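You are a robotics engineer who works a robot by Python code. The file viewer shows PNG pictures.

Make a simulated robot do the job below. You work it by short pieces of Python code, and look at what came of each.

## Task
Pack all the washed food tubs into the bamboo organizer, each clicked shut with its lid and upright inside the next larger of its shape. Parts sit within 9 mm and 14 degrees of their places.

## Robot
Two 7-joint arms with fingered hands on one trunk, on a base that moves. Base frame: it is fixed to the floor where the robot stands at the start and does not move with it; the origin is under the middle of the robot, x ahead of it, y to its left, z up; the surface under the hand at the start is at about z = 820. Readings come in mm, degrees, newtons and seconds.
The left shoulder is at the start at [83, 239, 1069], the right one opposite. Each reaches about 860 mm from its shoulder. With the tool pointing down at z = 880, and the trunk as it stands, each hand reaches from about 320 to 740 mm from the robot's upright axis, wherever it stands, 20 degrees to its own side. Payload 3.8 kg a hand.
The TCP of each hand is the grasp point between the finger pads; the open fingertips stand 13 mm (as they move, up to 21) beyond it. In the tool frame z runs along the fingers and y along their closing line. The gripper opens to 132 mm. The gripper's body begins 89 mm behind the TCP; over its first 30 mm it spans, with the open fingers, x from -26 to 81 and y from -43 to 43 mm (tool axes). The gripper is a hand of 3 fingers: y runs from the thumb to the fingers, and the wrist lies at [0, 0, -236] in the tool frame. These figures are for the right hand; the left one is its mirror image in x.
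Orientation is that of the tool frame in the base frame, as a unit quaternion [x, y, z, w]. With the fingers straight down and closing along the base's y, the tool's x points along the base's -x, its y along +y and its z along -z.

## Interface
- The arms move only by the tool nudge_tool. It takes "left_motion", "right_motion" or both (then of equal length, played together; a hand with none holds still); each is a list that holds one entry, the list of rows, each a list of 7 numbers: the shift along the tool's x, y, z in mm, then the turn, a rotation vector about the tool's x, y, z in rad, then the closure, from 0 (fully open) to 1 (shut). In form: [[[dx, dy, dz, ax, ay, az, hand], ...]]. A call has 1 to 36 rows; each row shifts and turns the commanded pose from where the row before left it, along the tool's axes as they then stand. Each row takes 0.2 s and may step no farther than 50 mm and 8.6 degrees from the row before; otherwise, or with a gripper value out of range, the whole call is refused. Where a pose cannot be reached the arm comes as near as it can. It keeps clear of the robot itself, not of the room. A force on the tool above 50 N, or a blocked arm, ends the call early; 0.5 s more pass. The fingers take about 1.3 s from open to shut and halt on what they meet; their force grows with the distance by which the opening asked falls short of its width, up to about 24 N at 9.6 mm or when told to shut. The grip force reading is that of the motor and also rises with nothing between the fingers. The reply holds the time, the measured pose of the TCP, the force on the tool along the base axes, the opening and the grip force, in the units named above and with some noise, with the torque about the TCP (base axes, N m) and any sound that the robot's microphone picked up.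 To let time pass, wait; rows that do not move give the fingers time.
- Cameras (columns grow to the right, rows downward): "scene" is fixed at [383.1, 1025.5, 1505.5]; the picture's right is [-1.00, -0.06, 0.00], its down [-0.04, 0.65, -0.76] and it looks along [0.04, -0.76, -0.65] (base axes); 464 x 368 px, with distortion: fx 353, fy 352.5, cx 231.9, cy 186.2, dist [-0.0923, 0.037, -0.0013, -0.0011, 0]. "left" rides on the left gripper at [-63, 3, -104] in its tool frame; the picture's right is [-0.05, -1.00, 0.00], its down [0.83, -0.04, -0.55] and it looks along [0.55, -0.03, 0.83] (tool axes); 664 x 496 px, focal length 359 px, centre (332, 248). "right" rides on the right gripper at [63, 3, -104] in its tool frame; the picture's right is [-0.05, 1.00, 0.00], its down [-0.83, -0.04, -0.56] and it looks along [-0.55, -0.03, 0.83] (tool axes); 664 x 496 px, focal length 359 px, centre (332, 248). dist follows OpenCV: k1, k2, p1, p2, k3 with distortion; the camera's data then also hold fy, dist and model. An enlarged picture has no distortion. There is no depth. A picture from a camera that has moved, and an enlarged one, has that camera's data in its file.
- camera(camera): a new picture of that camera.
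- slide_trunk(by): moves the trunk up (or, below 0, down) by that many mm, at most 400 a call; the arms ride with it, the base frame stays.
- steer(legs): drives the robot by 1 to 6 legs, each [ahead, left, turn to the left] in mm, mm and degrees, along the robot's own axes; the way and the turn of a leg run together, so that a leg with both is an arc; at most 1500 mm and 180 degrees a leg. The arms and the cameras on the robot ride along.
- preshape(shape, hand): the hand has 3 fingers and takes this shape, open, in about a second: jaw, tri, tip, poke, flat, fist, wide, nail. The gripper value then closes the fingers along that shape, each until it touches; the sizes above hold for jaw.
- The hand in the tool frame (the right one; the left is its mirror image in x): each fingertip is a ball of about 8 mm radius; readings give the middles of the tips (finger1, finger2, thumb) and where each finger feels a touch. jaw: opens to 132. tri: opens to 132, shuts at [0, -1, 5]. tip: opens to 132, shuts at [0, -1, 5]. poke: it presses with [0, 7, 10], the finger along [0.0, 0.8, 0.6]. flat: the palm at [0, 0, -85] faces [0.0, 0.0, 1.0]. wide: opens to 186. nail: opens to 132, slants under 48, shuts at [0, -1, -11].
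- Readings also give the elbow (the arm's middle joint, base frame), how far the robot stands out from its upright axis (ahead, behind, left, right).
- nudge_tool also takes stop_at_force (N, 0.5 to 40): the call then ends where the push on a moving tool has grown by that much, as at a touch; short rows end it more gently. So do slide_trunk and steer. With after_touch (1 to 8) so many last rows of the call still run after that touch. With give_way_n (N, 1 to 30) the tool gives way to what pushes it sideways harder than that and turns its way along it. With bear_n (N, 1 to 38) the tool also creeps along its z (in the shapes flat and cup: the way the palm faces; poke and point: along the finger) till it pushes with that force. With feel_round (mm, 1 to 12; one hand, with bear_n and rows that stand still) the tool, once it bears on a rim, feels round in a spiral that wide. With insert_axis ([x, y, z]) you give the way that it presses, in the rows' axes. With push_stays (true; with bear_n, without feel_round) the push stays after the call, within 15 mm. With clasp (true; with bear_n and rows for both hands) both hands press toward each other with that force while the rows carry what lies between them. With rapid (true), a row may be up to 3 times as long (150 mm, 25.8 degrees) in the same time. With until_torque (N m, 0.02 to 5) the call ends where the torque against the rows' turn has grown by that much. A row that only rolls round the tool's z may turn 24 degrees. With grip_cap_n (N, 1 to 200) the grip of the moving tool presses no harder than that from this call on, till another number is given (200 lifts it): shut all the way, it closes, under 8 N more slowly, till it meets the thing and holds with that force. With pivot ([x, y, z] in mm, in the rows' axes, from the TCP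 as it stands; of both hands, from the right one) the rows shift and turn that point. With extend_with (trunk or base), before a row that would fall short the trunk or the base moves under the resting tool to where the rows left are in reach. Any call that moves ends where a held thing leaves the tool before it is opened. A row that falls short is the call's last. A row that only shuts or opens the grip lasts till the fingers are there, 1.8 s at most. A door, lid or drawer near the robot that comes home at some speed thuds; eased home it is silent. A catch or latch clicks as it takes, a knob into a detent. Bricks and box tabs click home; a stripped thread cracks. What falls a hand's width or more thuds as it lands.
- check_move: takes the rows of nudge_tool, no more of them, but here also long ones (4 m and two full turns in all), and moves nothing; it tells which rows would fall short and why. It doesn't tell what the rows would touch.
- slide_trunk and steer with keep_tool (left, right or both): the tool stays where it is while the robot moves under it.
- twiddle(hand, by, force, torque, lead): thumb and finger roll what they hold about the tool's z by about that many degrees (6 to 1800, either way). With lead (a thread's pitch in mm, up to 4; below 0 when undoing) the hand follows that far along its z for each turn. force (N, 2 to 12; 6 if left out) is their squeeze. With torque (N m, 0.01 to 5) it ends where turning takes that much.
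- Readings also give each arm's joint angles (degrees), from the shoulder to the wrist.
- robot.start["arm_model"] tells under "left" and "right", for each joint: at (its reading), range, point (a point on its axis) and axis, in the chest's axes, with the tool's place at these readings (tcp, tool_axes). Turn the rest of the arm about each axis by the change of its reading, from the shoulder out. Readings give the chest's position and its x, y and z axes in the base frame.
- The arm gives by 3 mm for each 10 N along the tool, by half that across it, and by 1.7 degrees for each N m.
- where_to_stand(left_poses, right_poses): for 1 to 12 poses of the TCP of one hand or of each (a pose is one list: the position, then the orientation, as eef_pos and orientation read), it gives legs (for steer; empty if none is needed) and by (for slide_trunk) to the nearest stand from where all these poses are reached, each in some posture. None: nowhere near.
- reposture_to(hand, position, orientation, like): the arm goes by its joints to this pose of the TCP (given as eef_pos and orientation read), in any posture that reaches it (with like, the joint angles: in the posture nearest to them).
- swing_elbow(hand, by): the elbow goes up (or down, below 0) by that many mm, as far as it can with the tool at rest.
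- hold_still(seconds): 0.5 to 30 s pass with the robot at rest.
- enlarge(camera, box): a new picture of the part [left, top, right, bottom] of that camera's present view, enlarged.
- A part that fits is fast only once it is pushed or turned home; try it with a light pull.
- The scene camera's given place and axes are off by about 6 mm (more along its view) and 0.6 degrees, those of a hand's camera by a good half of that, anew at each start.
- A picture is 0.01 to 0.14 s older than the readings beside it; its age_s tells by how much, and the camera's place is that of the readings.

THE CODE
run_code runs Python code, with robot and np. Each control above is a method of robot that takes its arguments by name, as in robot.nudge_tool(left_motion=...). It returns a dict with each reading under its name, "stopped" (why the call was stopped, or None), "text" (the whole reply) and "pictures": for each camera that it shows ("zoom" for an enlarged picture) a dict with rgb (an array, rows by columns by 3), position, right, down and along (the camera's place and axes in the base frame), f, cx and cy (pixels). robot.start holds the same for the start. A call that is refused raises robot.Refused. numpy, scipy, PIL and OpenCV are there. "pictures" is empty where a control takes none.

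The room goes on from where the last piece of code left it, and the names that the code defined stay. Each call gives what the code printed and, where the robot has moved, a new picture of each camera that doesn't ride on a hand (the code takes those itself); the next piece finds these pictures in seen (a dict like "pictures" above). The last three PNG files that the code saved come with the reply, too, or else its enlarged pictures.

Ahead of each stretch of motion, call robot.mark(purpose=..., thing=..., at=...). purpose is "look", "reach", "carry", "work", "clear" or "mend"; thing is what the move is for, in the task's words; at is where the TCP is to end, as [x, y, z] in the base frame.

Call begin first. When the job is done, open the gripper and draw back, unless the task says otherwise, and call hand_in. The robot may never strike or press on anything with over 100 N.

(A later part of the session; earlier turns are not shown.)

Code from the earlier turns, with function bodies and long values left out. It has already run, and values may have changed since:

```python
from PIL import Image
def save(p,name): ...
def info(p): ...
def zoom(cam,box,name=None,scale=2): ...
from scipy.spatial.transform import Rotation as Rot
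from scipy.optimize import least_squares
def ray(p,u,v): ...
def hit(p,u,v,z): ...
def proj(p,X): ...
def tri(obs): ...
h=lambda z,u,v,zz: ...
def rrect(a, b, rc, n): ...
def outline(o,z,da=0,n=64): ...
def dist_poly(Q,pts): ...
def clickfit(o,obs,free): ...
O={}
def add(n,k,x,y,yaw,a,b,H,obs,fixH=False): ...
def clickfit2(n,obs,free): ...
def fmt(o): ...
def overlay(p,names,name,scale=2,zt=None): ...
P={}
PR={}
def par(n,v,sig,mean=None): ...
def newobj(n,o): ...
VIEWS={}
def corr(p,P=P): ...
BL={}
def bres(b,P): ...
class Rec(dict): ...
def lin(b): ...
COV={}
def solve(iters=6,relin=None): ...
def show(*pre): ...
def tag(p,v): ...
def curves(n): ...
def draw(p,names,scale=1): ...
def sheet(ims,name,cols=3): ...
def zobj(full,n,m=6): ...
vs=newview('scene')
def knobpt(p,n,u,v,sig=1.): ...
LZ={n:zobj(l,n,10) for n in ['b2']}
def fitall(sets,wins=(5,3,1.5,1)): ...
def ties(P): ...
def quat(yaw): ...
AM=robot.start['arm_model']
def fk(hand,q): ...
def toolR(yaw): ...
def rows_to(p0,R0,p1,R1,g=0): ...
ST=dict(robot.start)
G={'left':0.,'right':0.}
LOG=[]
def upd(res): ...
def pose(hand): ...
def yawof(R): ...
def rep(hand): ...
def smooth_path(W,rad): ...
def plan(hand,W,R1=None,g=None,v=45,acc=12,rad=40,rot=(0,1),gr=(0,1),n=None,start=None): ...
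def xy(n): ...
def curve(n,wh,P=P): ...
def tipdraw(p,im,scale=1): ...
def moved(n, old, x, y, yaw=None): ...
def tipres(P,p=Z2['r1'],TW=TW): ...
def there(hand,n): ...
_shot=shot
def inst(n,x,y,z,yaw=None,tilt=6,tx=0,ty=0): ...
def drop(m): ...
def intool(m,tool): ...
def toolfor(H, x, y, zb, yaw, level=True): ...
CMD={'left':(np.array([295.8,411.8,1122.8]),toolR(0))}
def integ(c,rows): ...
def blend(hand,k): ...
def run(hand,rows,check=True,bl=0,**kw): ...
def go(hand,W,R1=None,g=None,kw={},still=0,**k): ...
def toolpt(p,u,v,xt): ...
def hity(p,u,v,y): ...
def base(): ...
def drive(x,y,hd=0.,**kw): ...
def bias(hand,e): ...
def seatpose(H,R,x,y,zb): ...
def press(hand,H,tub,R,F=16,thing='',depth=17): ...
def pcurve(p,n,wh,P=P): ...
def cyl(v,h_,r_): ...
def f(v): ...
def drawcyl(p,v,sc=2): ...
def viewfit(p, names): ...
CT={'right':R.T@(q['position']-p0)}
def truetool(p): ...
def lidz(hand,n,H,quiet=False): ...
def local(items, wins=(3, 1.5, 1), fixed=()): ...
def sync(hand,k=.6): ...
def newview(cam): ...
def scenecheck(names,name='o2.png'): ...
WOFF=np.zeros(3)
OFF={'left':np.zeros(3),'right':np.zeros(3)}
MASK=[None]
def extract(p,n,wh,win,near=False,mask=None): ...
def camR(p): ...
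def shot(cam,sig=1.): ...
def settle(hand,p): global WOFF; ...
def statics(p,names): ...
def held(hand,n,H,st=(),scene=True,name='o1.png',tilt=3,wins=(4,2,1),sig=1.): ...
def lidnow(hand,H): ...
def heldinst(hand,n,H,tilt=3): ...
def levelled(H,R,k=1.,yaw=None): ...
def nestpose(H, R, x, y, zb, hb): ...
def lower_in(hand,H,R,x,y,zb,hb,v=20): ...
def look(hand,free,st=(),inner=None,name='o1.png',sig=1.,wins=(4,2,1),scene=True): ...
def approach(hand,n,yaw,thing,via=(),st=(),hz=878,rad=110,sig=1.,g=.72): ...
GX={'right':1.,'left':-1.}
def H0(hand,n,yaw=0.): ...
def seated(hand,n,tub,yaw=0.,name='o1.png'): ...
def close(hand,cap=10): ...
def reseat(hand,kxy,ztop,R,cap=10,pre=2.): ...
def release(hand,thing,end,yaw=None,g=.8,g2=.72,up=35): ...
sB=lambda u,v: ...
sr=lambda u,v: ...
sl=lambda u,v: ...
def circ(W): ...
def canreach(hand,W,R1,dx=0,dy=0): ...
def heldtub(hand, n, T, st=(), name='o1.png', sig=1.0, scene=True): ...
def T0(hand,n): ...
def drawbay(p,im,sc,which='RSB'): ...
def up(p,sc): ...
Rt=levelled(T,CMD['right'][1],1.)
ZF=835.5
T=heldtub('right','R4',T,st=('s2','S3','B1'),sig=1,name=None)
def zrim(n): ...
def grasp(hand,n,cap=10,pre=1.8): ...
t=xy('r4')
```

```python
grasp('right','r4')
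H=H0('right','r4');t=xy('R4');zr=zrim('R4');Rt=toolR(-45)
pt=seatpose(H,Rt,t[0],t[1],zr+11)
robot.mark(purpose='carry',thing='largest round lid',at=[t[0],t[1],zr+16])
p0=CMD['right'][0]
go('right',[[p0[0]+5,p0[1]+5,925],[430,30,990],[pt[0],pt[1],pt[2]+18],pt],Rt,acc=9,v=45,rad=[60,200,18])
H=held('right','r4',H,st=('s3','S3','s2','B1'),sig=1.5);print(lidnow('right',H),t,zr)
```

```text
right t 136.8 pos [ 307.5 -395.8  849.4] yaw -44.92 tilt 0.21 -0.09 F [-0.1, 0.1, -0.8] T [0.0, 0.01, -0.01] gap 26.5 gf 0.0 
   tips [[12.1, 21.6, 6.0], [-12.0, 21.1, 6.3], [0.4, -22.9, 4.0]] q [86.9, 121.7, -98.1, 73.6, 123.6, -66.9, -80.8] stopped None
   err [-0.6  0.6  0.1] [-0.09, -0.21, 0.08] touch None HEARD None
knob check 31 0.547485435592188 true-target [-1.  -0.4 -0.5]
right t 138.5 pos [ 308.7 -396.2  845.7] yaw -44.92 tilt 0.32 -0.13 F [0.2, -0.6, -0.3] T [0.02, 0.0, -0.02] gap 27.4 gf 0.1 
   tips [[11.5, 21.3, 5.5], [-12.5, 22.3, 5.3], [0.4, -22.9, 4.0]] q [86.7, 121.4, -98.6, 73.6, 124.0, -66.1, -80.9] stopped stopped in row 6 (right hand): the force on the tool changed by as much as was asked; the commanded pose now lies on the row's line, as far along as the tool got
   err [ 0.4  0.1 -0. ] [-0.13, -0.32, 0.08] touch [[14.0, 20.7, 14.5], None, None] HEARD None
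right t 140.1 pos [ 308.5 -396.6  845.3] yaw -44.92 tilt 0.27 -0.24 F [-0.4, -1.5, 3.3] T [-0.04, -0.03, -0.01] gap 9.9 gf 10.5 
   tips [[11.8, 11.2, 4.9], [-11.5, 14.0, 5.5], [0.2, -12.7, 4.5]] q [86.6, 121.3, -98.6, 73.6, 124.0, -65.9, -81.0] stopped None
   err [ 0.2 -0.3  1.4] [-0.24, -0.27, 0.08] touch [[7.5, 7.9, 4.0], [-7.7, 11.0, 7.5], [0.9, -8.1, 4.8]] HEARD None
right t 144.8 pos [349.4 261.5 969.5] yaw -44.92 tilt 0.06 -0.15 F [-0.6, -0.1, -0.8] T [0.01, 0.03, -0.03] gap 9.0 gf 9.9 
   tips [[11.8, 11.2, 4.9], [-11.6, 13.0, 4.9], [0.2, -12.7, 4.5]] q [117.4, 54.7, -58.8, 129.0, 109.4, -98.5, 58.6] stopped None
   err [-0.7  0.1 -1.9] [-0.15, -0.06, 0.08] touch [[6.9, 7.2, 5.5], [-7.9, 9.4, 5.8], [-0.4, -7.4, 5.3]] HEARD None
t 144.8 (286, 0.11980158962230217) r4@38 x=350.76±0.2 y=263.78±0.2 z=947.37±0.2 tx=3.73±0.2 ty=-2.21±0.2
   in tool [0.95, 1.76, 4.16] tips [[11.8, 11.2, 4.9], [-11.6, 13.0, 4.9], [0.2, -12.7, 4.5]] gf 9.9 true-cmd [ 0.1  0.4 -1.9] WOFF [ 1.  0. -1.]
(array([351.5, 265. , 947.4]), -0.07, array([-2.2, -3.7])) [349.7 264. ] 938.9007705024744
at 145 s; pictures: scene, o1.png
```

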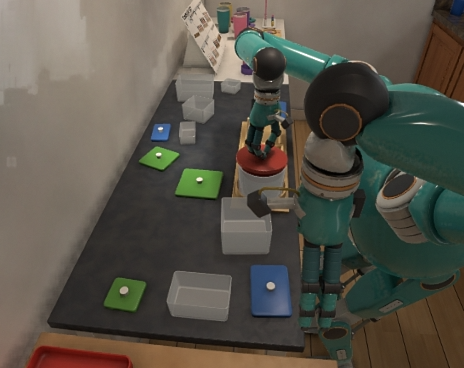

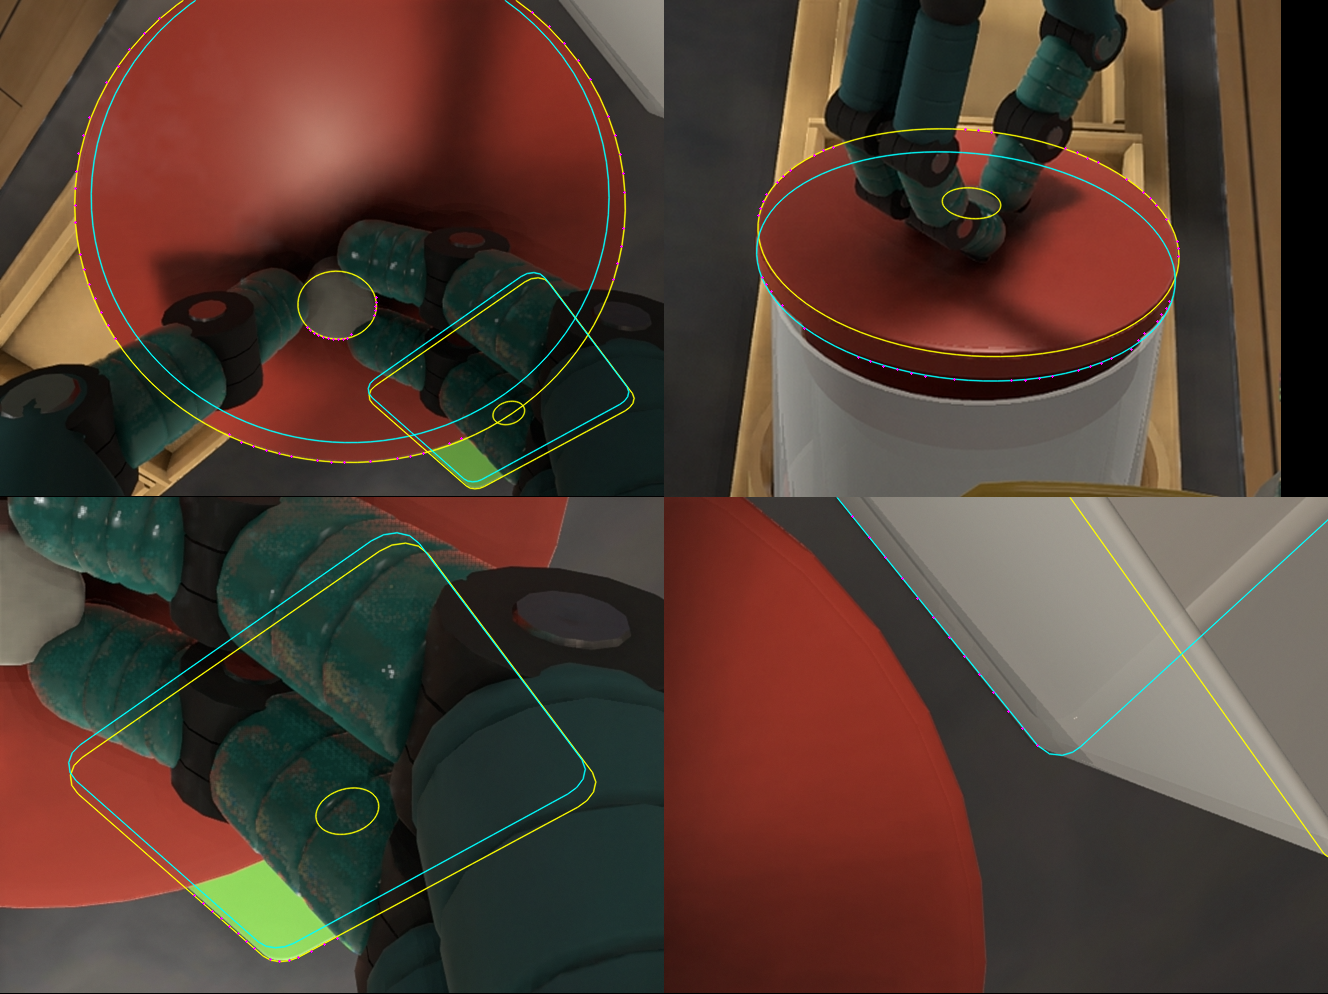

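```python
def press(hand,H,tub,R,F=20,thing='',depth=23,off=(0,0)):
    t=xy(tub)+off;zr=zrim(tub)
    pa=seatpose(H,R,t[0],t[1],zr+2.5);pb=seatpose(H,R,t[0],t[1],zr-depth)
    robot.mark(purpose='work',thing=thing,at=[float(pa[0]),float(pa[1]),float(zr+15)])
    r1_=plan(hand,[pa],R,start=CMD[hand],v=2.5,acc=2.5);r2_=plan(hand,[pb],R,start=integ(CMD[hand],r1_),v=2.2,acc=2.2)
    res=run(hand,r1_+r2_,stop_at_force=F)
    print('lid',lidnow(hand,H),'rim',t,zr);return res
def seated(hand,n,tub,yaw=0.,name='o1.png',st=()):
    p=shot(hand,2);s_=shot('scene');m=inst(n,*xy(tub),zrim(tub)-6.5,yaw,tilt=3);zh=zobj(p,m,25);zs=zobj(s_,m,14);zt=zobj(s_,tub,6);MASK[0]=[m];S_=statics(p,st)
    q=local([(m,zh),(m,zs,'tb')]+S_,fixed=st);MASK[0]=None;settle(hand,p);show(m);print('  tub',xy(tub),P.get(tub+'.yaw'),'rim-lid %.1f'%(zrim(tub)-P[m+'.z']),'in tool',intool(m,p['tool'])[0],q)
    o=dict(d=xy(m)-xy(tub),depth=zrim(tub)-P[m+'.z'],tilt=np.hypot(P[m+'.tx'],P[m+'.ty']),xy=xy(m),H=intool(m,p['tool']),yaw=P.get(m+'.yaw',0))
    if name: sheet([draw(zh,[m]),draw(zt,[m,tub],1.33)],name)
    drop(m);BL.clear();return o
sync('right',.6);Rt=levelled(H,CMD['right'][1],.75)
res=press('right',H,'R4',Rt,thing='largest round lid')
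o=seated('right','r4','R4',st=('s2','B1'))
```

```text
right t 148.0 pos [350.6 261.8 952.5] yaw -45.31 tilt -1.01 -2.43 F [0.3, -0.2, 3.1] T [-0.03, -0.03, 0.01] gap 9.3 gf 10.7 
   tips [[12.0, 10.2, 4.0], [-11.9, 12.4, 5.1], [-0.1, -13.8, 3.7]] q [116.4, 52.6, -61.1, 128.1, 108.0, -99.2, 59.2] stopped stopped in row 14 (right hand): the force on the tool changed by as much as was asked; the commanded pose now lies on the row's line, as far along as the tool got
   err [ 1.5 -0.2  0.1] [0.47, -0.62, -0.28] touch [[8.3, 6.8, 4.6], [-7.3, 9.3, 6.6], [-0.1, -7.0, 4.5]] HEARD snap
lid (array([352.3, 264.4, 930.3]), -0.37, array([-1.2, -1.4])) rim [349.7 264. ] 938.9007705024744
r4@39 x=350.31±0.2 y=262.86±0.5 z=931.03±0.4 tx=0.40±0.2 ty=-0.18±0.2
  tub [349.7 264. ] None rim-lid 7.9 in tool [1.  1.3 3.4] (279, 0.10662608135959654)
at 148 s; pictures: scene, o1.png
```

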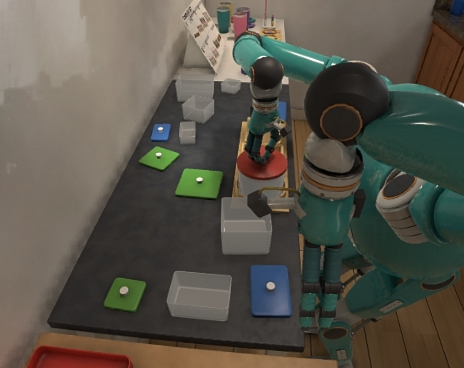

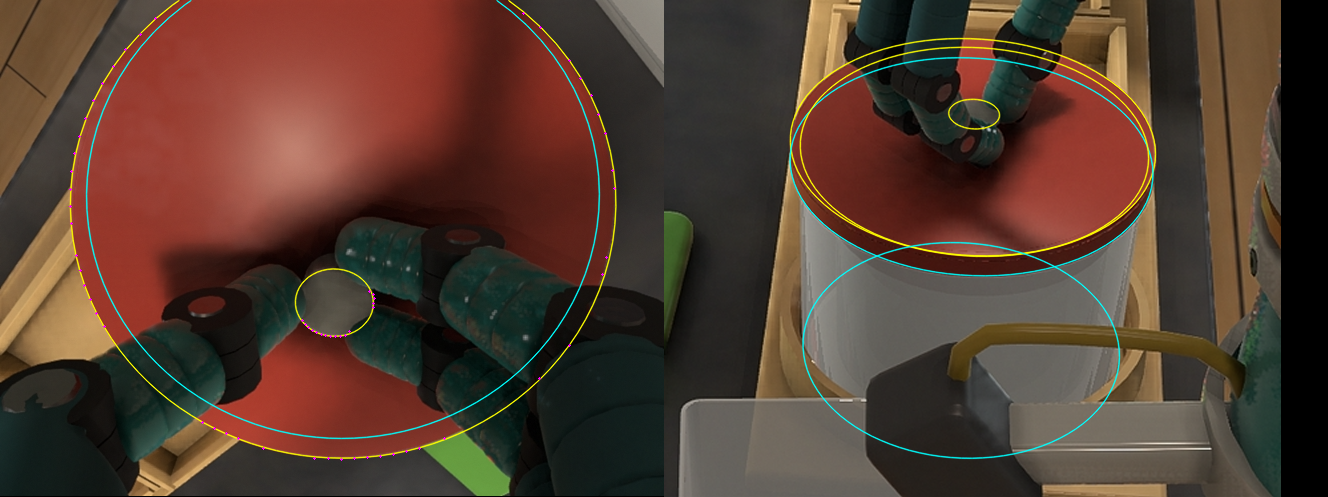

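```python
pl=_shot('left');Image.fromarray(up(pl,1.5)).save('o1.png');ql2=corr(pl);print(pl['position'])
zz=tag(robot.enlarge(camera='scene',box=[0,280,464,368])['pictures']['zoom'],vs);Image.fromarray(up(zz,2)).save('o2.png')
zz3=tag(robot.enlarge(camera='scene',box=[170,0,330,100])['pictures']['zoom'],vs);Image.fromarray(up(zz3,2)).save('o3.png')
```

```text
[ 370.3  746.7 1225. ]
at 148 s; pictures: o1.png, o2.png, o3.png
```

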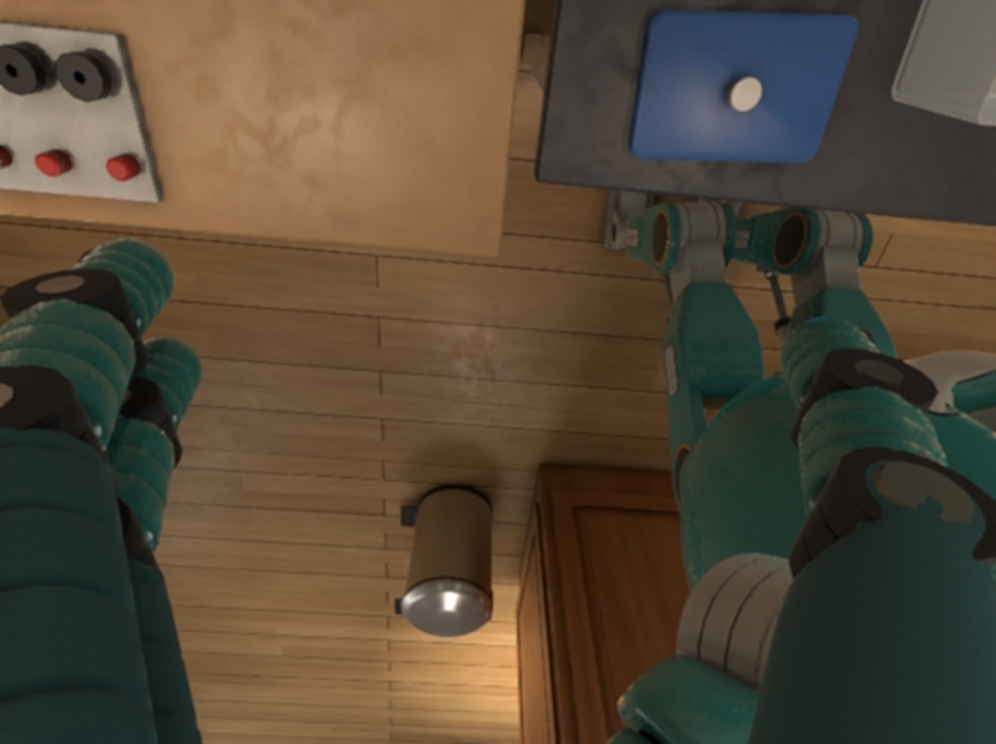

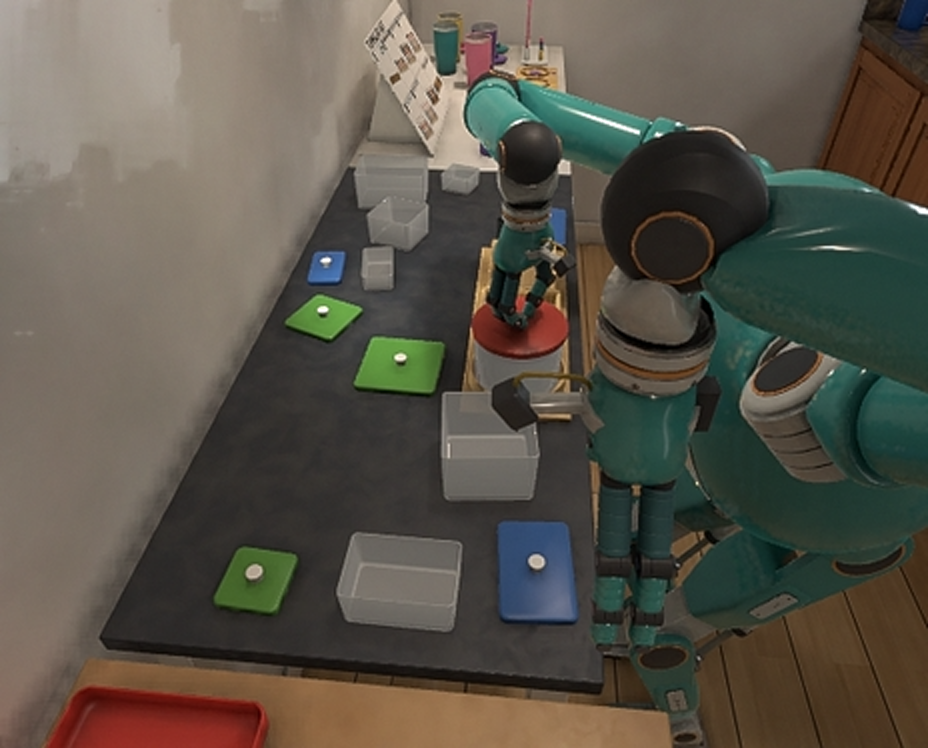

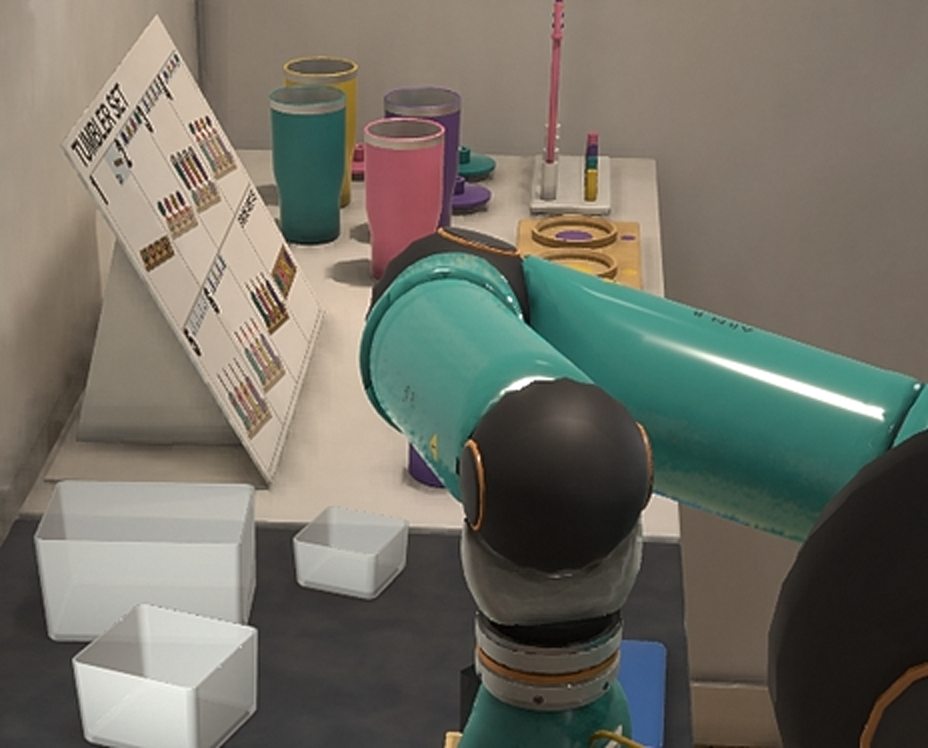

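```python
def both(rl,rr,**kw):
    n=max(len(rl),len(rr));rl=rl+[[0]*6+[rl[-1][6]]]*(n-len(rl));rr=rr+[[0]*6+[rr[-1][6]]]*(n-len(rr))
    c=robot.check_move(left_motion=[rl],right_motion=[rr])
    if 'every row is in reach' not in c['text'] or 'short' in c['text']: print('NOT RUN',c['text'][:700]);raise RuntimeError('reach')
    res=upd(robot.nudge_tool(left_motion=[rl],right_motion=[rr],**kw));LOG.append(res['text'])
    for h_,rows in(('left',rl),('right',rr)):
        G[h_]=rows[-1][6];CMD[h_]=integ(CMD[h_],rows) if not res['stopped'] else pose(h_);rep(h_);print('   err',pose(h_)[0]-CMD[h_][0])
    print('heard',res.get('heard'));return res
CMD['left']=pose('left');sync('right')
robot.mark(purpose='clear',thing='largest round lid',at=[340,-80,1090])
run('right',[[0,0,0,0,0,0,.78]])
t=xy('s1');b=base()
robot.mark(purpose='reach',thing='smallest square lid',at=[t[0],t[1],845])
upd(robot.preshape(shape='tri',hand='left'));G['left']=0.
c=CMD['right'][0]
rr=plan('right',[c+[0,0,70],[400,90,1070],[b[0]+330,b[1]-410,1090]],-10,.3,start=CMD['right'],rad=[40,120],rot=(.2,1),gr=(.15,1))
rl=plan('left',[[560,650,1020],[t[0],t[1],950],[t[0],t[1],900]],-97,.72,start=CMD['left'],rad=[150,50],rot=(0,.95))
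both(rl,rr)
pL1=_shot('left');Image.fromarray(draw(pL1,['s1','B2','S3'],2)).save('o1.png')
```

```text
right t 149.5 pos [348.8 261.6 953.5] yaw -45.10 tilt -1.55 -2.83 F [0.0, -2.1, 6.0] T [0.1, -0.09, 0.02] gap 32.1 gf 0.1 
   tips [[11.7, 25.0, 5.3], [-12.2, 24.7, 4.2], [-0.1, -23.5, 4.2]] q [116.5, 52.4, -61.2, 128.0, 108.6, -99.5, 59.3] stopped None
   err [-0.9  0.   1.1] [0.07, -0.07, -0.07] touch [[16.7, 24.2, 14.3], [-6.5, 24.7, 13.9], None] HEARD None
NOT RUN left hand would fall short: row 11, 12, 13, 14 (row 11: joint 2 at its end (1 is at the shoulder); short by 9.0 mm and 2.0 degrees; another posture of the arm reaches the last pose; with extend_with the robot looks for a place from which the rows are in reach)
left fingertips at the last pose, as now bent (base frame): [[720.0, 596.0, 896.0], [723.0, 619.0, 896.0], [574.0, 626.0, 897.0]]
right fingertips at the last pose, as now bent (base frame): [[333.0, -55.0, 1084.0], [357.0, -58.0, 1084.0], [337.0, -103.0, 1086.0]]
Traceback (most recent call last):
  File "code71", line 19, in <module>
    both(rl,rr)
    ~~~~^^^^^^^
  File "code71", line 5, in both
    if 'every row is in reach' not in c['text'] or 'short' in c['text']: print('NOT RUN',c['text'][:700]);raise RuntimeError('reach')
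                                                                                                          ^^^^^^^^^^^^^^^^^^^^^^^^^^^
RuntimeError: reach
at 150 s; pictures: scene
```

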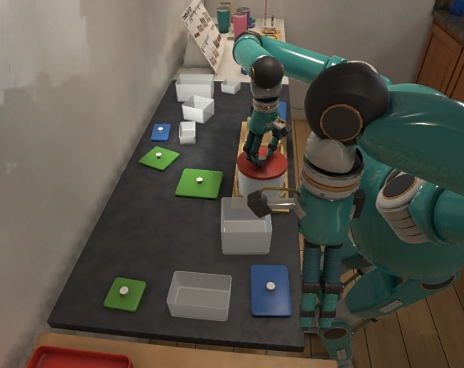

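```python
def chest(): return np.array(ST['chest position']),np.array(ST['chest axes']).T
def ik(hand,p,R,q0,ch=None,w=.05):
    c0,CA=ch or chest();pc=CA.T@(np.array(p)-c0);Rc=CA.T@R;rg=np.array(AM[hand]['range'])
    def f(q):
        a,b_,_,_=fk(hand,q);return np.r_[a-pc,Rot.from_matrix(b_@Rc.T).as_rotvec()*300,(q-q0)*w]
    so=least_squares(f,np.clip(q0,rg[:,0]+.1,rg[:,1]-.1),bounds=(rg[:,0],rg[:,1]));return so.x,np.linalg.norm(so.fun[:6]),CA@fk(hand,so.x)[2][3]+c0
qR=np.array([112,50,-68,65,92,-98,-30.])
print(fk('right',qR)[0],fk('left',qR)[0]);print(fk('right',qR)[1]*100,'\n',fk('left',qR)[1]*100)
tl=[t[0],t[1],900]
for q0 in([112,50,-68,65,-88,98,60],[105,70,-60,70,-80,95,60],ST['left_joint angles']):
    print(ik('left',tl,toolR(-97),np.array(q0,float)))
```

```text
[ 602.6 -175.9  112.2] [602.5 175.9 112.4]
[[-85.3  30.4  42.4]
 [ 33.8  94.1   0.6]
 [-39.7  14.8 -90.6]] 
 [[ 85.3  30.4  42.3]
 [ 33.8 -94.1  -0.6]
 [ 39.7  14.8 -90.6]]
(array([117.7,  31.6, -72.4,   2. , -92.6, 100.6, 168.6]), np.float64(52.40017487034828), array([ 420.2,  570.9, 1116.6]))
(array([ 137.5,   47.4, -147. ,   50. ,  -24.5,   72.9,  172. ]), np.float64(37.205366863106164), array([ 387. ,  648.6, 1210.6]))
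(array([ 103.8,   59.1,  -60.9,   65. ,  -93.1,   98.4, -158.3]), np.float64(0.1850594673982567), array([ 374.8,  732.3, 1094.6]))
at 150 s; pictures: none, as the robot has not moved
```

```python
tl=[t[0]-15,t[1]+5,950];q0=np.array(ST['left_joint angles'])
qg,e,el=ik('left',tl,toolR(83),np.array([108,55,-62,65,-90,100,22.]));print(qg,e,el)
c0,CA=chest()
for u in np.linspace(0,1,7):
    a,b_,pts,_=fk('left',q0+(qg-q0)*u);print(CA@a+c0,(CA@b_)[:,2]*100,CA@pts[3]+c0)
robot.mark(purpose='clear',thing='largest round lid',at=[b[0]+330,b[1]-410,1090])
run('right',rr)
robot.mark(purpose='reach',thing='smallest square lid',at=[t[0],t[1],845])
res=upd(robot.reposture_to(hand='left',position=[float(x) for x in tl],orientation=quat(83),like=[float(x) for x in qg]));CMD['left']=(np.array(tl,float),toolR(83));rep('left');print(res.get('heard'),ST['left_elbow'])
pL1=_shot('left');Image.fromarray(draw(pL1,['s1','B2','S3'],2)).save('o1.png')
```

```text
[108.3  62.6 -61.3  68.  -89.8 102.7  23.2] 0.008075365887759601 [ 366.8  742.  1121. ]
[ 306.   744.  1123.2] [   0.1    0.1 -100. ] [  26.6  813.9 1278.4]
[ 361.2  767.6 1101.3] [  5.5 -10.  -99.3] [  73.   851.  1235.4]
[ 420.9  774.4 1069.5] [  7.1 -16.9 -98.3] [ 130.3  868.6 1195. ]
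[ 482.   761.1 1033.2] [  5.6 -19.8 -97.9] [ 194.   865.4 1161.4]
[540.1 728.3 998. ] [  2.7 -18.2 -98.3] [ 258.4  841.9 1137.3]
[591.1 680.  968.9] [  0.1 -11.5 -99.3] [ 317.9  799.8 1124. ]
[632.7 621.7 950. ] [  -0.    0. -100.] [ 366.8  742.  1121. ]
right t 153.5 pos [ 341.5  -79.5 1089.6] yaw -9.98 tilt 0.00 0.00 F [0.5, -0.2, 0.6] T [-0.02, -0.01, 0.01] gap 90.6 gf 0.1 
   tips [[12.2, 54.2, 5.1], [-11.4, 53.6, 6.4], [0.3, -55.2, 4.5]] q [114.1, 118.2, -53.6, 115.6, 122.4, -113.3, -45.7] stopped None
   err [-0.4  0.6 -0.4] [0.0, -0.0, 0.02] touch None HEARD None
left t 156.7 pos [632.4 621.5 948.8] yaw 83.19 tilt 0.00 0.00 F [0.6, 0.2, -0.3] T [0.02, 0.01, -0.01] gap 131.9 gf 0.1 
   tips [[-11.6, 73.9, 5.3], [13.0, 74.0, 5.1], [-0.2, -75.8, 3.1]] q [108.7, 62.6, -61.4, 68.0, -89.6, 102.8, 23.4] stopped None
None [370.9, 742.3, 1120.4]
at 157 s; pictures: scene, o1.png
```

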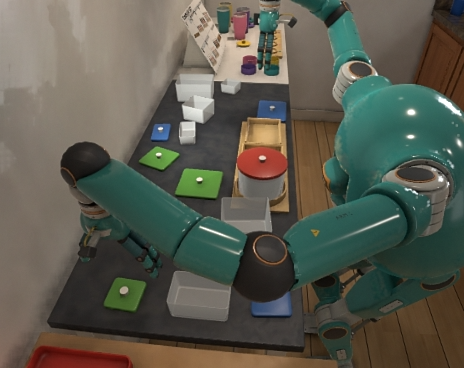

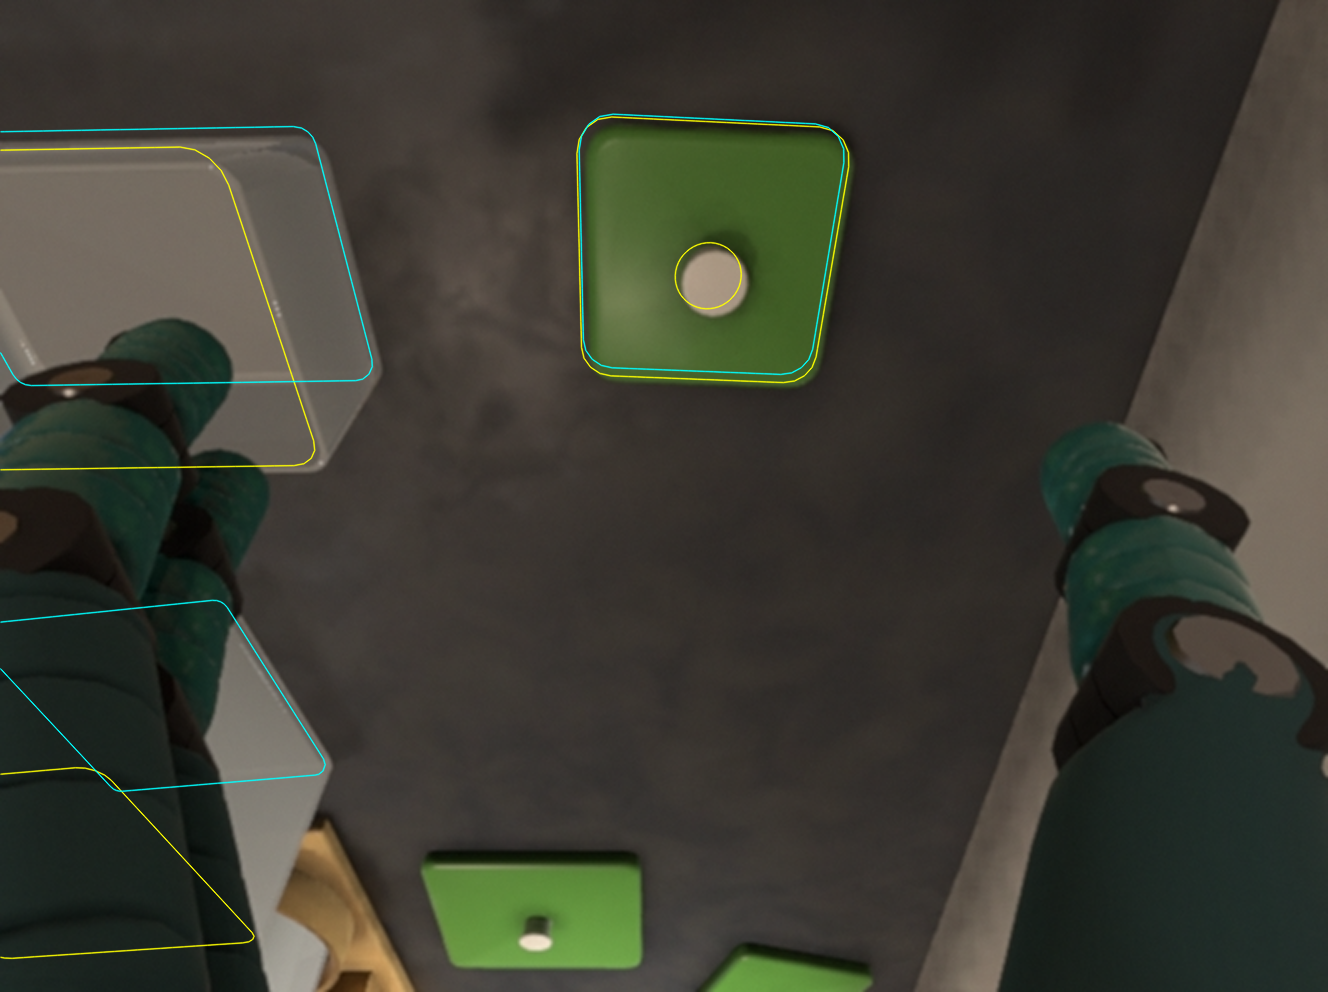

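```python
def local(items,wins=(3,1.5,1),fixed=(),extra=()):
    names={it[0] for it in items if it[0] not in fixed};views={it[1]['v'] for it in items if it[1] is not None and VIEWS[it[1]['v']]!='scene'}
    keys=[n+'.'+k for n in sorted(names) for k in('x','y','z','yaw','tx','ty') if n+'.'+k in P]+[f'{v_}.{k}{i}' for v_ in views for k in'tr' for i in range(3)]+list(extra)
    mu=np.array([PR[k][0] for k in keys]);sg=np.array([PR[k][1] for k in keys])
    for win in wins:
        bs=[]
        for it in items:
            n,p=it[:2]
            if p is None: continue
            for wh in (it[2] if len(it)>2 else curves(n)):
                extract(p,n,wh,win);b_=BL.get((p['id'],n,wh))
                if b_:bs.append(b_)
        if not bs: print('NO EDGES');return 0,9
        def f(x):
            for k,a in zip(keys,x):P[k]=float(a)
            r_=np.concatenate([bres(b_,P) for b_ in bs]);c=.5
            return np.r_[np.sign(r_)*c*np.sqrt(np.log1p((r_/c)**2)),(x-mu)/sg]
        so=least_squares(f,[P[k] for k in keys],max_nfev=15);f(so.x)
    C=np.linalg.inv(so.jac.T@so.jac);COV.update(zip(keys,np.sqrt(np.diag(C))))
    d=np.concatenate([bres(b_,P)*b_['sig']/b_['sc'] for b_ in bs]);return len(d),round(float(np.median(np.abs(d))),3)
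LK=[f'left.{k}{i}' for k in'tr' for i in range(3)]
for p in (pl,pL1):
    for i in range(3):PR[f"{p['v']}.t{i}"]=(0,1.2)
LI=[('b2',LZ['b2']),('b2',pl),('S3',pl,'b')]+statics(pL1,['s1','B2','S3','s3','s2'])
print(local(LI,(5,3,1.5,1),fixed=list(O),extra=LK));show('left',pL1['v']);BL.clear()
t=xy('s1')
go('left',[[t[0],t[1],915],[t[0],t[1],878]],83,.72,acc=6,v=20,rad=30,still=2)
pL2=_shot('left')
for i in range(3):PR[f"{pL2['v']}.t{i}"]=(0,1.2)
LI+=statics(pL2,['s1','B2','S3','s3','s2'])
print(local(LI,(4,2,1),fixed=list(O),extra=LK));show('left',pL1['v'],pL2['v']);BL.clear()
zt_=tag(robot.enlarge(camera='left',box=[222,120,442,285])['pictures']['zoom'],pL2['v'])
Image.fromarray(tipdraw(zt_,draw(zt_,['s1'],2),2)).save('o1.png')
for p in(pL1,pL2): print(p['tool'][1].T@(corr(p)['position']-p['tool'][0]))
```

```text
(472, 0.091)
left t0=-0.33±0.6 r0=-0.22±0.1 t1=2.84±0.6 r1=0.05±0.1 t2=4.20±0.6 r2=0.23±0.1
v56 t0=-1.50±0.6 r0=0.05±0.1 t1=-2.26±0.6 r1=-0.04±0.1 t2=-1.80±0.6 r2=0.00±0.1
left t 158.9 pos [647.7 616.2 877.2] yaw 83.19 tilt -0.09 -0.08 F [-0.5, -0.3, 0.3] T [-0.03, -0.02, 0.0] gap 37.1 gf 0.0 
   tips [[-11.8, 23.8, 4.4], [12.6, 24.3, 4.3], [-0.5, -27.9, 4.3]] q [102.8, 59.2, -63.1, 65.3, -92.5, 95.4, 21.8] stopped None
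   err [ 0.  -0.4 -0.8] [-0.08, 0.09, 0.19] touch None HEARD None
(591, 0.094)
left t0=-0.48±0.6 r0=-0.25±0.1 t1=2.33±0.6 r1=0.05±0.1 t2=3.83±0.5 r2=0.22±0.1
v56 t0=-1.33±0.5 r0=0.07±0.1 t1=-1.81±0.5 r1=-0.04±0.1 t2=-1.38±0.6 r2=0.02±0.1
v57 t0=-1.22±0.5 r0=0.02±0.1 t1=-2.45±0.5 r1=-0.03±0.1 t2=-2.15±0.6 r2=-0.01±0.1
[ -60.4    2.7 -102.1]
[ -62.8    3.  -101.1]
at 159 s; pictures: scene, o1.png
```

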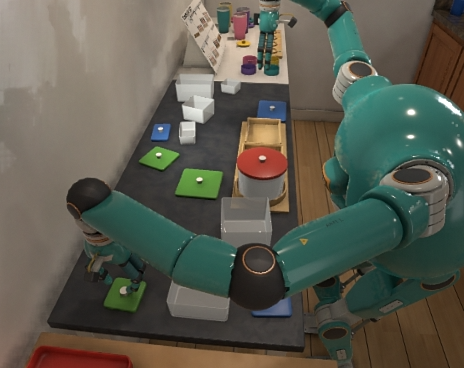

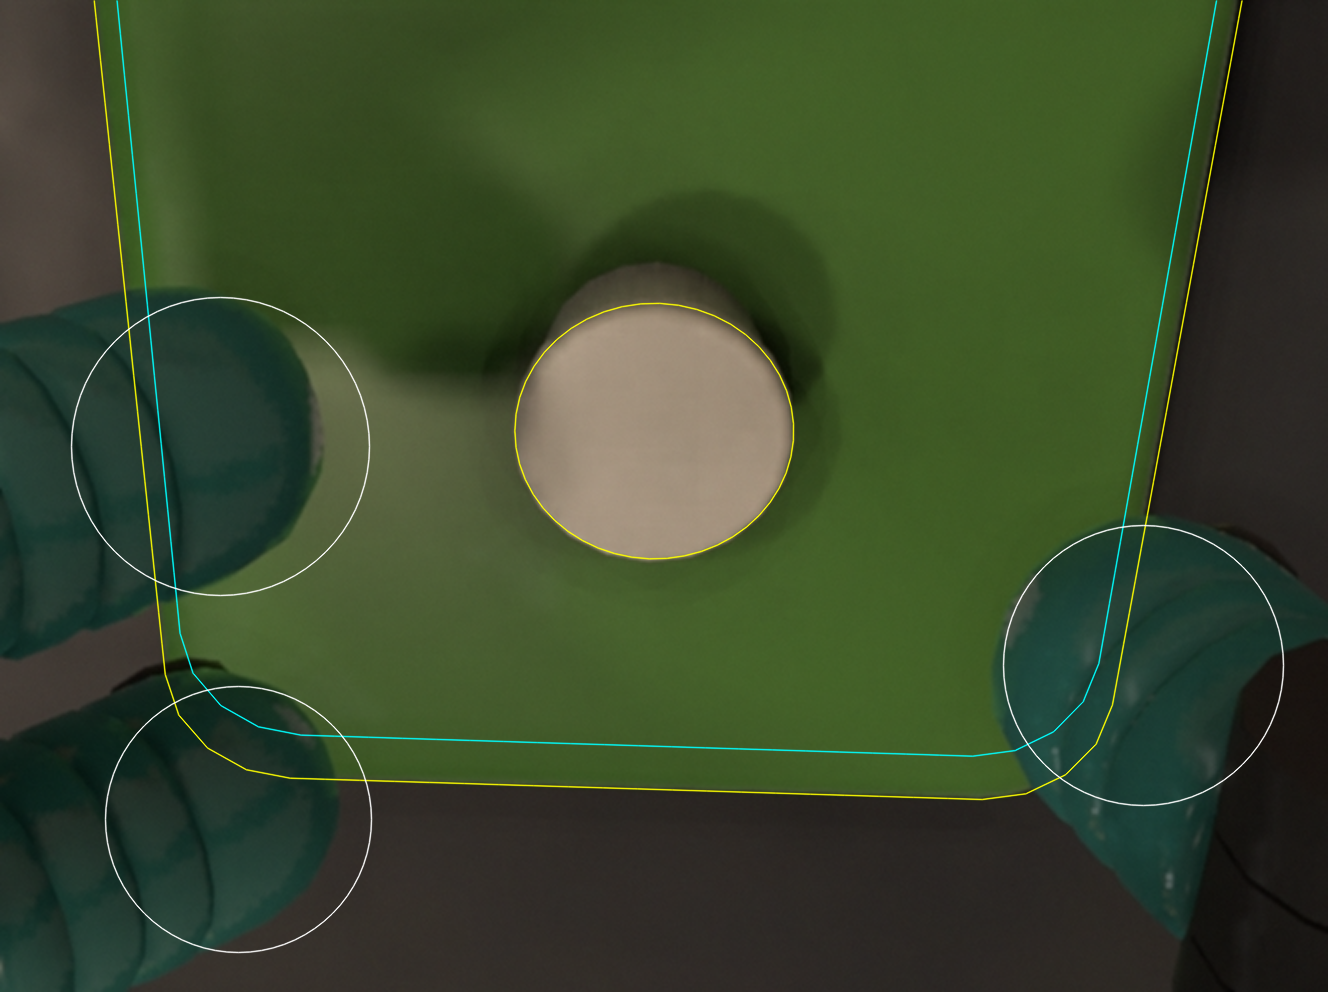

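```python
CT['left']=np.array([-62.2,1.6,-101.5]);GX['left']=-.5
pL2['reading']=pL2['tool'];settle('left',pL2);print(WOFF,OFF['left'])
grasp('left','s1')
H=H0('left','s1',P['s1.yaw'])
H=held('left','s1',H,st=('B2','s3'),name=None)
t1=xy('S1')
robot.mark(purpose='carry',thing='smallest square lid',at=[t1[0],t1[1],876])
c=CMD['left'][0];b=base()
print(canreach('left',[[c[0],c[1],930],[520,150,930]],68))
```

```text
[-1.   3.3  0.4] [-1.3  0.8 -0.4]
left t 160.1 pos [648.8 616.3 849.1] yaw 83.19 tilt -0.09 -0.08 F [0.7, 0.6, 0.4] T [-0.02, 0.01, 0.01] gap 26.9 gf 0.0 
   tips [[-11.7, 20.9, 4.7], [11.2, 20.3, 4.2], [0.7, -22.5, 4.6]] q [100.4, 58.3, -63.6, 65.3, -93.4, 92.6, 21.9] stopped None
   err [ 0.2  0.4 -0.2] [-0.08, 0.09, 0.19] touch None HEARD None
knob check 29 0.6439616218929727 true-target [-1.3 -0.5 -1.2]
left t 161.9 pos [649.3 617.  844.8] yaw 83.19 tilt -0.09 -0.08 F [0.3, 0.5, 0.6] T [0.05, 0.01, 0.01] gap 26.5 gf 0.1 
   tips [[-11.8, 22.3, 4.5], [11.6, 20.9, 4.5], [-0.6, -23.2, 3.4]] q [100.0, 58.2, -63.7, 65.2, -93.6, 92.1, 21.9] stopped stopped in row 6 (left hand): the force on the tool changed by as much as was asked; the commanded pose now lies on the row's line, as far along as the tool got
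   err [ 0.4  1.  -0. ] [-0.08, 0.09, 0.19] touch None HEARD None
left t 163.5 pos [650.5 614.4 844.5] yaw 83.19 tilt 0.08 -0.09 F [0.4, 0.2, 3.7] T [-0.03, -0.03, -0.01] gap 9.1 gf 10.8 
   tips [[-11.5, 12.4, 4.9], [11.8, 13.6, 4.7], [0.1, -12.7, 3.9]] q [100.0, 58.1, -63.7, 65.1, -93.6, 92.0, 21.8] stopped None
   err [ 1.6 -1.6  1.5] [-0.09, -0.08, 0.19] touch [[-8.3, 8.8, 4.6], [7.9, 8.9, 6.1], [0.2, -7.5, 6.3]] HEARD None
t 163.5 (154, 0.067) s1@40 x=645.16±0.2 y=617.28±0.2 z=823.84±0.3 yaw=-6.82±0.3 tx=-0.24±0.3 ty=0.04±0.5
   in tool [-1.59, 3.1, 2.29] tips [[-11.5, 12.4, 4.9], [11.8, 13.6, 4.7], [0.1, -12.7, 3.9]] gf 10.8 true-cmd [-0.9 -0.6  1.1] WOFF [-0.6  3.3  1.1]
every row is in reach
at 164 s; pictures: scene, 581_zoom.png, 582_zoom.png, 584_zoom.png
```

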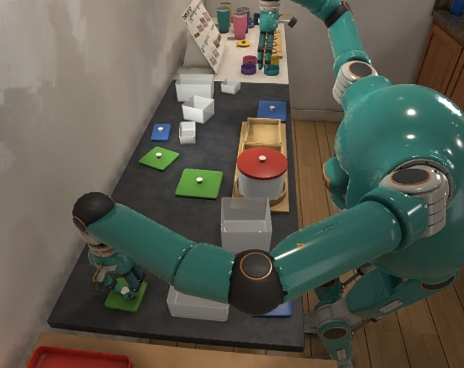

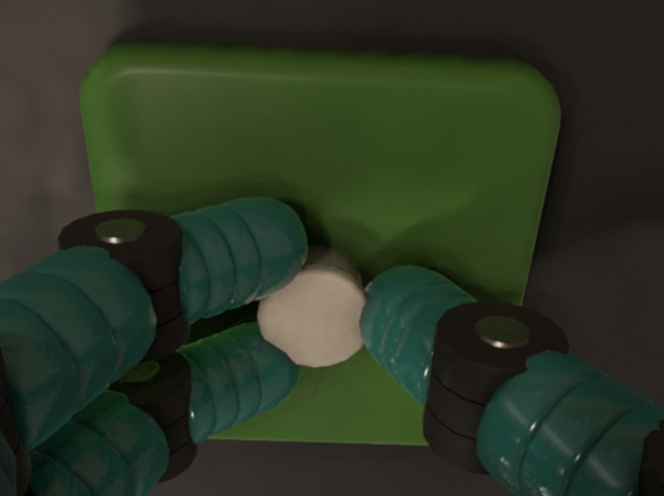

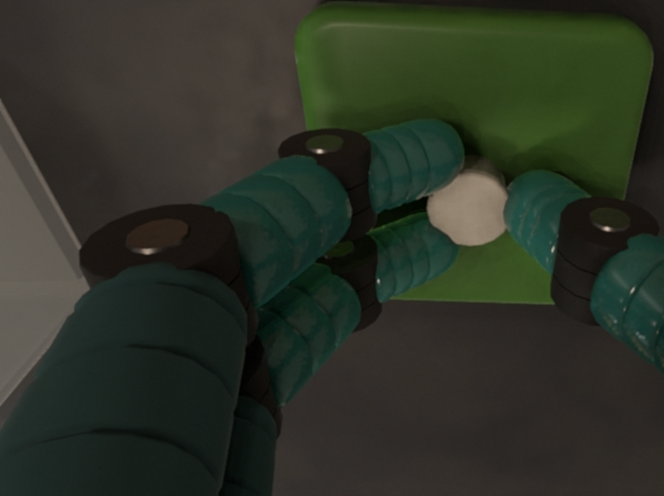

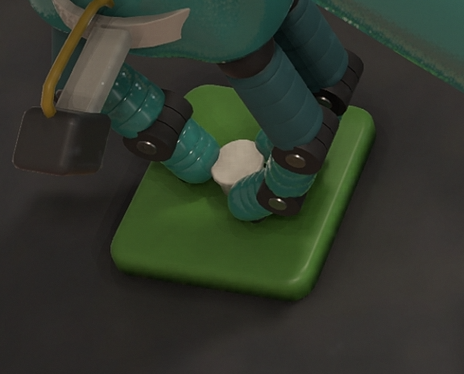

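```python
sync('left');c=CMD['left'][0]
go('left',[[c[0],c[1],900],[590,520,942]],75,acc=8,v=35,rad=40)
drive(30,-268)
scenecheck(['S1','S2','s2','b1','B1','B3'])
t=xy('S1');zr=zrim('S1');Rt=levelled(H,toolR(68),0,P['S1.yaw']);pt=seatpose(H,Rt,t[0],t[1],zr+12)
go('left',[[pt[0],pt[1],945],pt],Rt,acc=8,v=40,rad=45)
H=held('left','s1',H,st=('S1','B3','b3'),sig=3);print(lidnow('left',H),t,P['S1.yaw'],zr)
```

```text
left t 165.6 pos [591.5 519.1 941.7] yaw 74.89 tilt -0.05 0.25 F [-0.5, -0.2, -0.8] T [0.01, 0.0, -0.05] gap 9.0 gf 10.5 
   tips [[-11.5, 12.4, 4.9], [11.8, 13.6, 4.7], [0.1, -12.7, 3.9]] q [108.5, 57.8, -60.5, 82.6, -88.0, 102.8, 34.4] stopped None
   err [ 1.5 -0.9 -0.3] [0.25, 0.05, -0.11] touch [[-7.5, 10.0, 5.4], [7.3, 8.9, 4.9], [-0.5, -7.2, 5.5]] HEARD None
base [  29.2 -234.5    0.2] stopped stopped in leg 1: the robot was blocked (the scanner: something stands in the base's way); the commanded pose is now the measured one heard None L [609.8 -46.9 941. ] R [ 358.3 -644.9 1089.3] chest [70.2, -235.0, 1080.9]
S1 scene edges 20 median off 0.36; S2 scene edges 76 median off 0.31; s2 scene edges 121 median off 0.09; b1 scene edges 119 median off 0.16; B1 scene edges 74 median off 0.10; B3 scene edges 41 median off 0.26; 
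left t 178.5 pos [ 476.9 -412.1  889.4] yaw 69.22 tilt -0.09 -0.07 F [-0.9, -0.4, -0.3] T [-0.02, -0.01, -0.01] gap 9.0 gf 10.5 
   tips [[-11.5, 12.4, 4.9], [11.8, 13.6, 4.7], [0.1, -12.7, 3.9]] q [121.8, 9.4, -70.9, 67.5, -89.0, 93.8, 63.1] stopped None
   err [ 1.8  1.2 -3.6] [-0.06, 0.09, 0.25] touch [[-8.0, 7.8, 4.1], [7.7, 8.3, 5.4], [0.9, -6.7, 5.0]] HEARD None
t 178.5 (140, 0.058) s1@41 x=472.34±0.3 y=-411.12±0.3 z=868.33±0.3 yaw=-21.24±0.4 tx=1.10±0.3 ty=1.70±0.3
   in tool [-1.32, 3.15, 2.6] tips [[-11.5, 12.4, 4.9], [11.8, 13.6, 4.7], [0.1, -12.7, 3.9]] gf 10.5 true-cmd [-0.3 -0.1 -4.1] WOFF [-0.6  1.4  0.4]
(array([ 471.8, -410.8,  868.3]), -21.24, array([ 1.7, -1.1])) [ 472.7 -410.8] -21.033434614050083 860.7215037534289
at 179 s; pictures: scene, o2.png, o1.png
```

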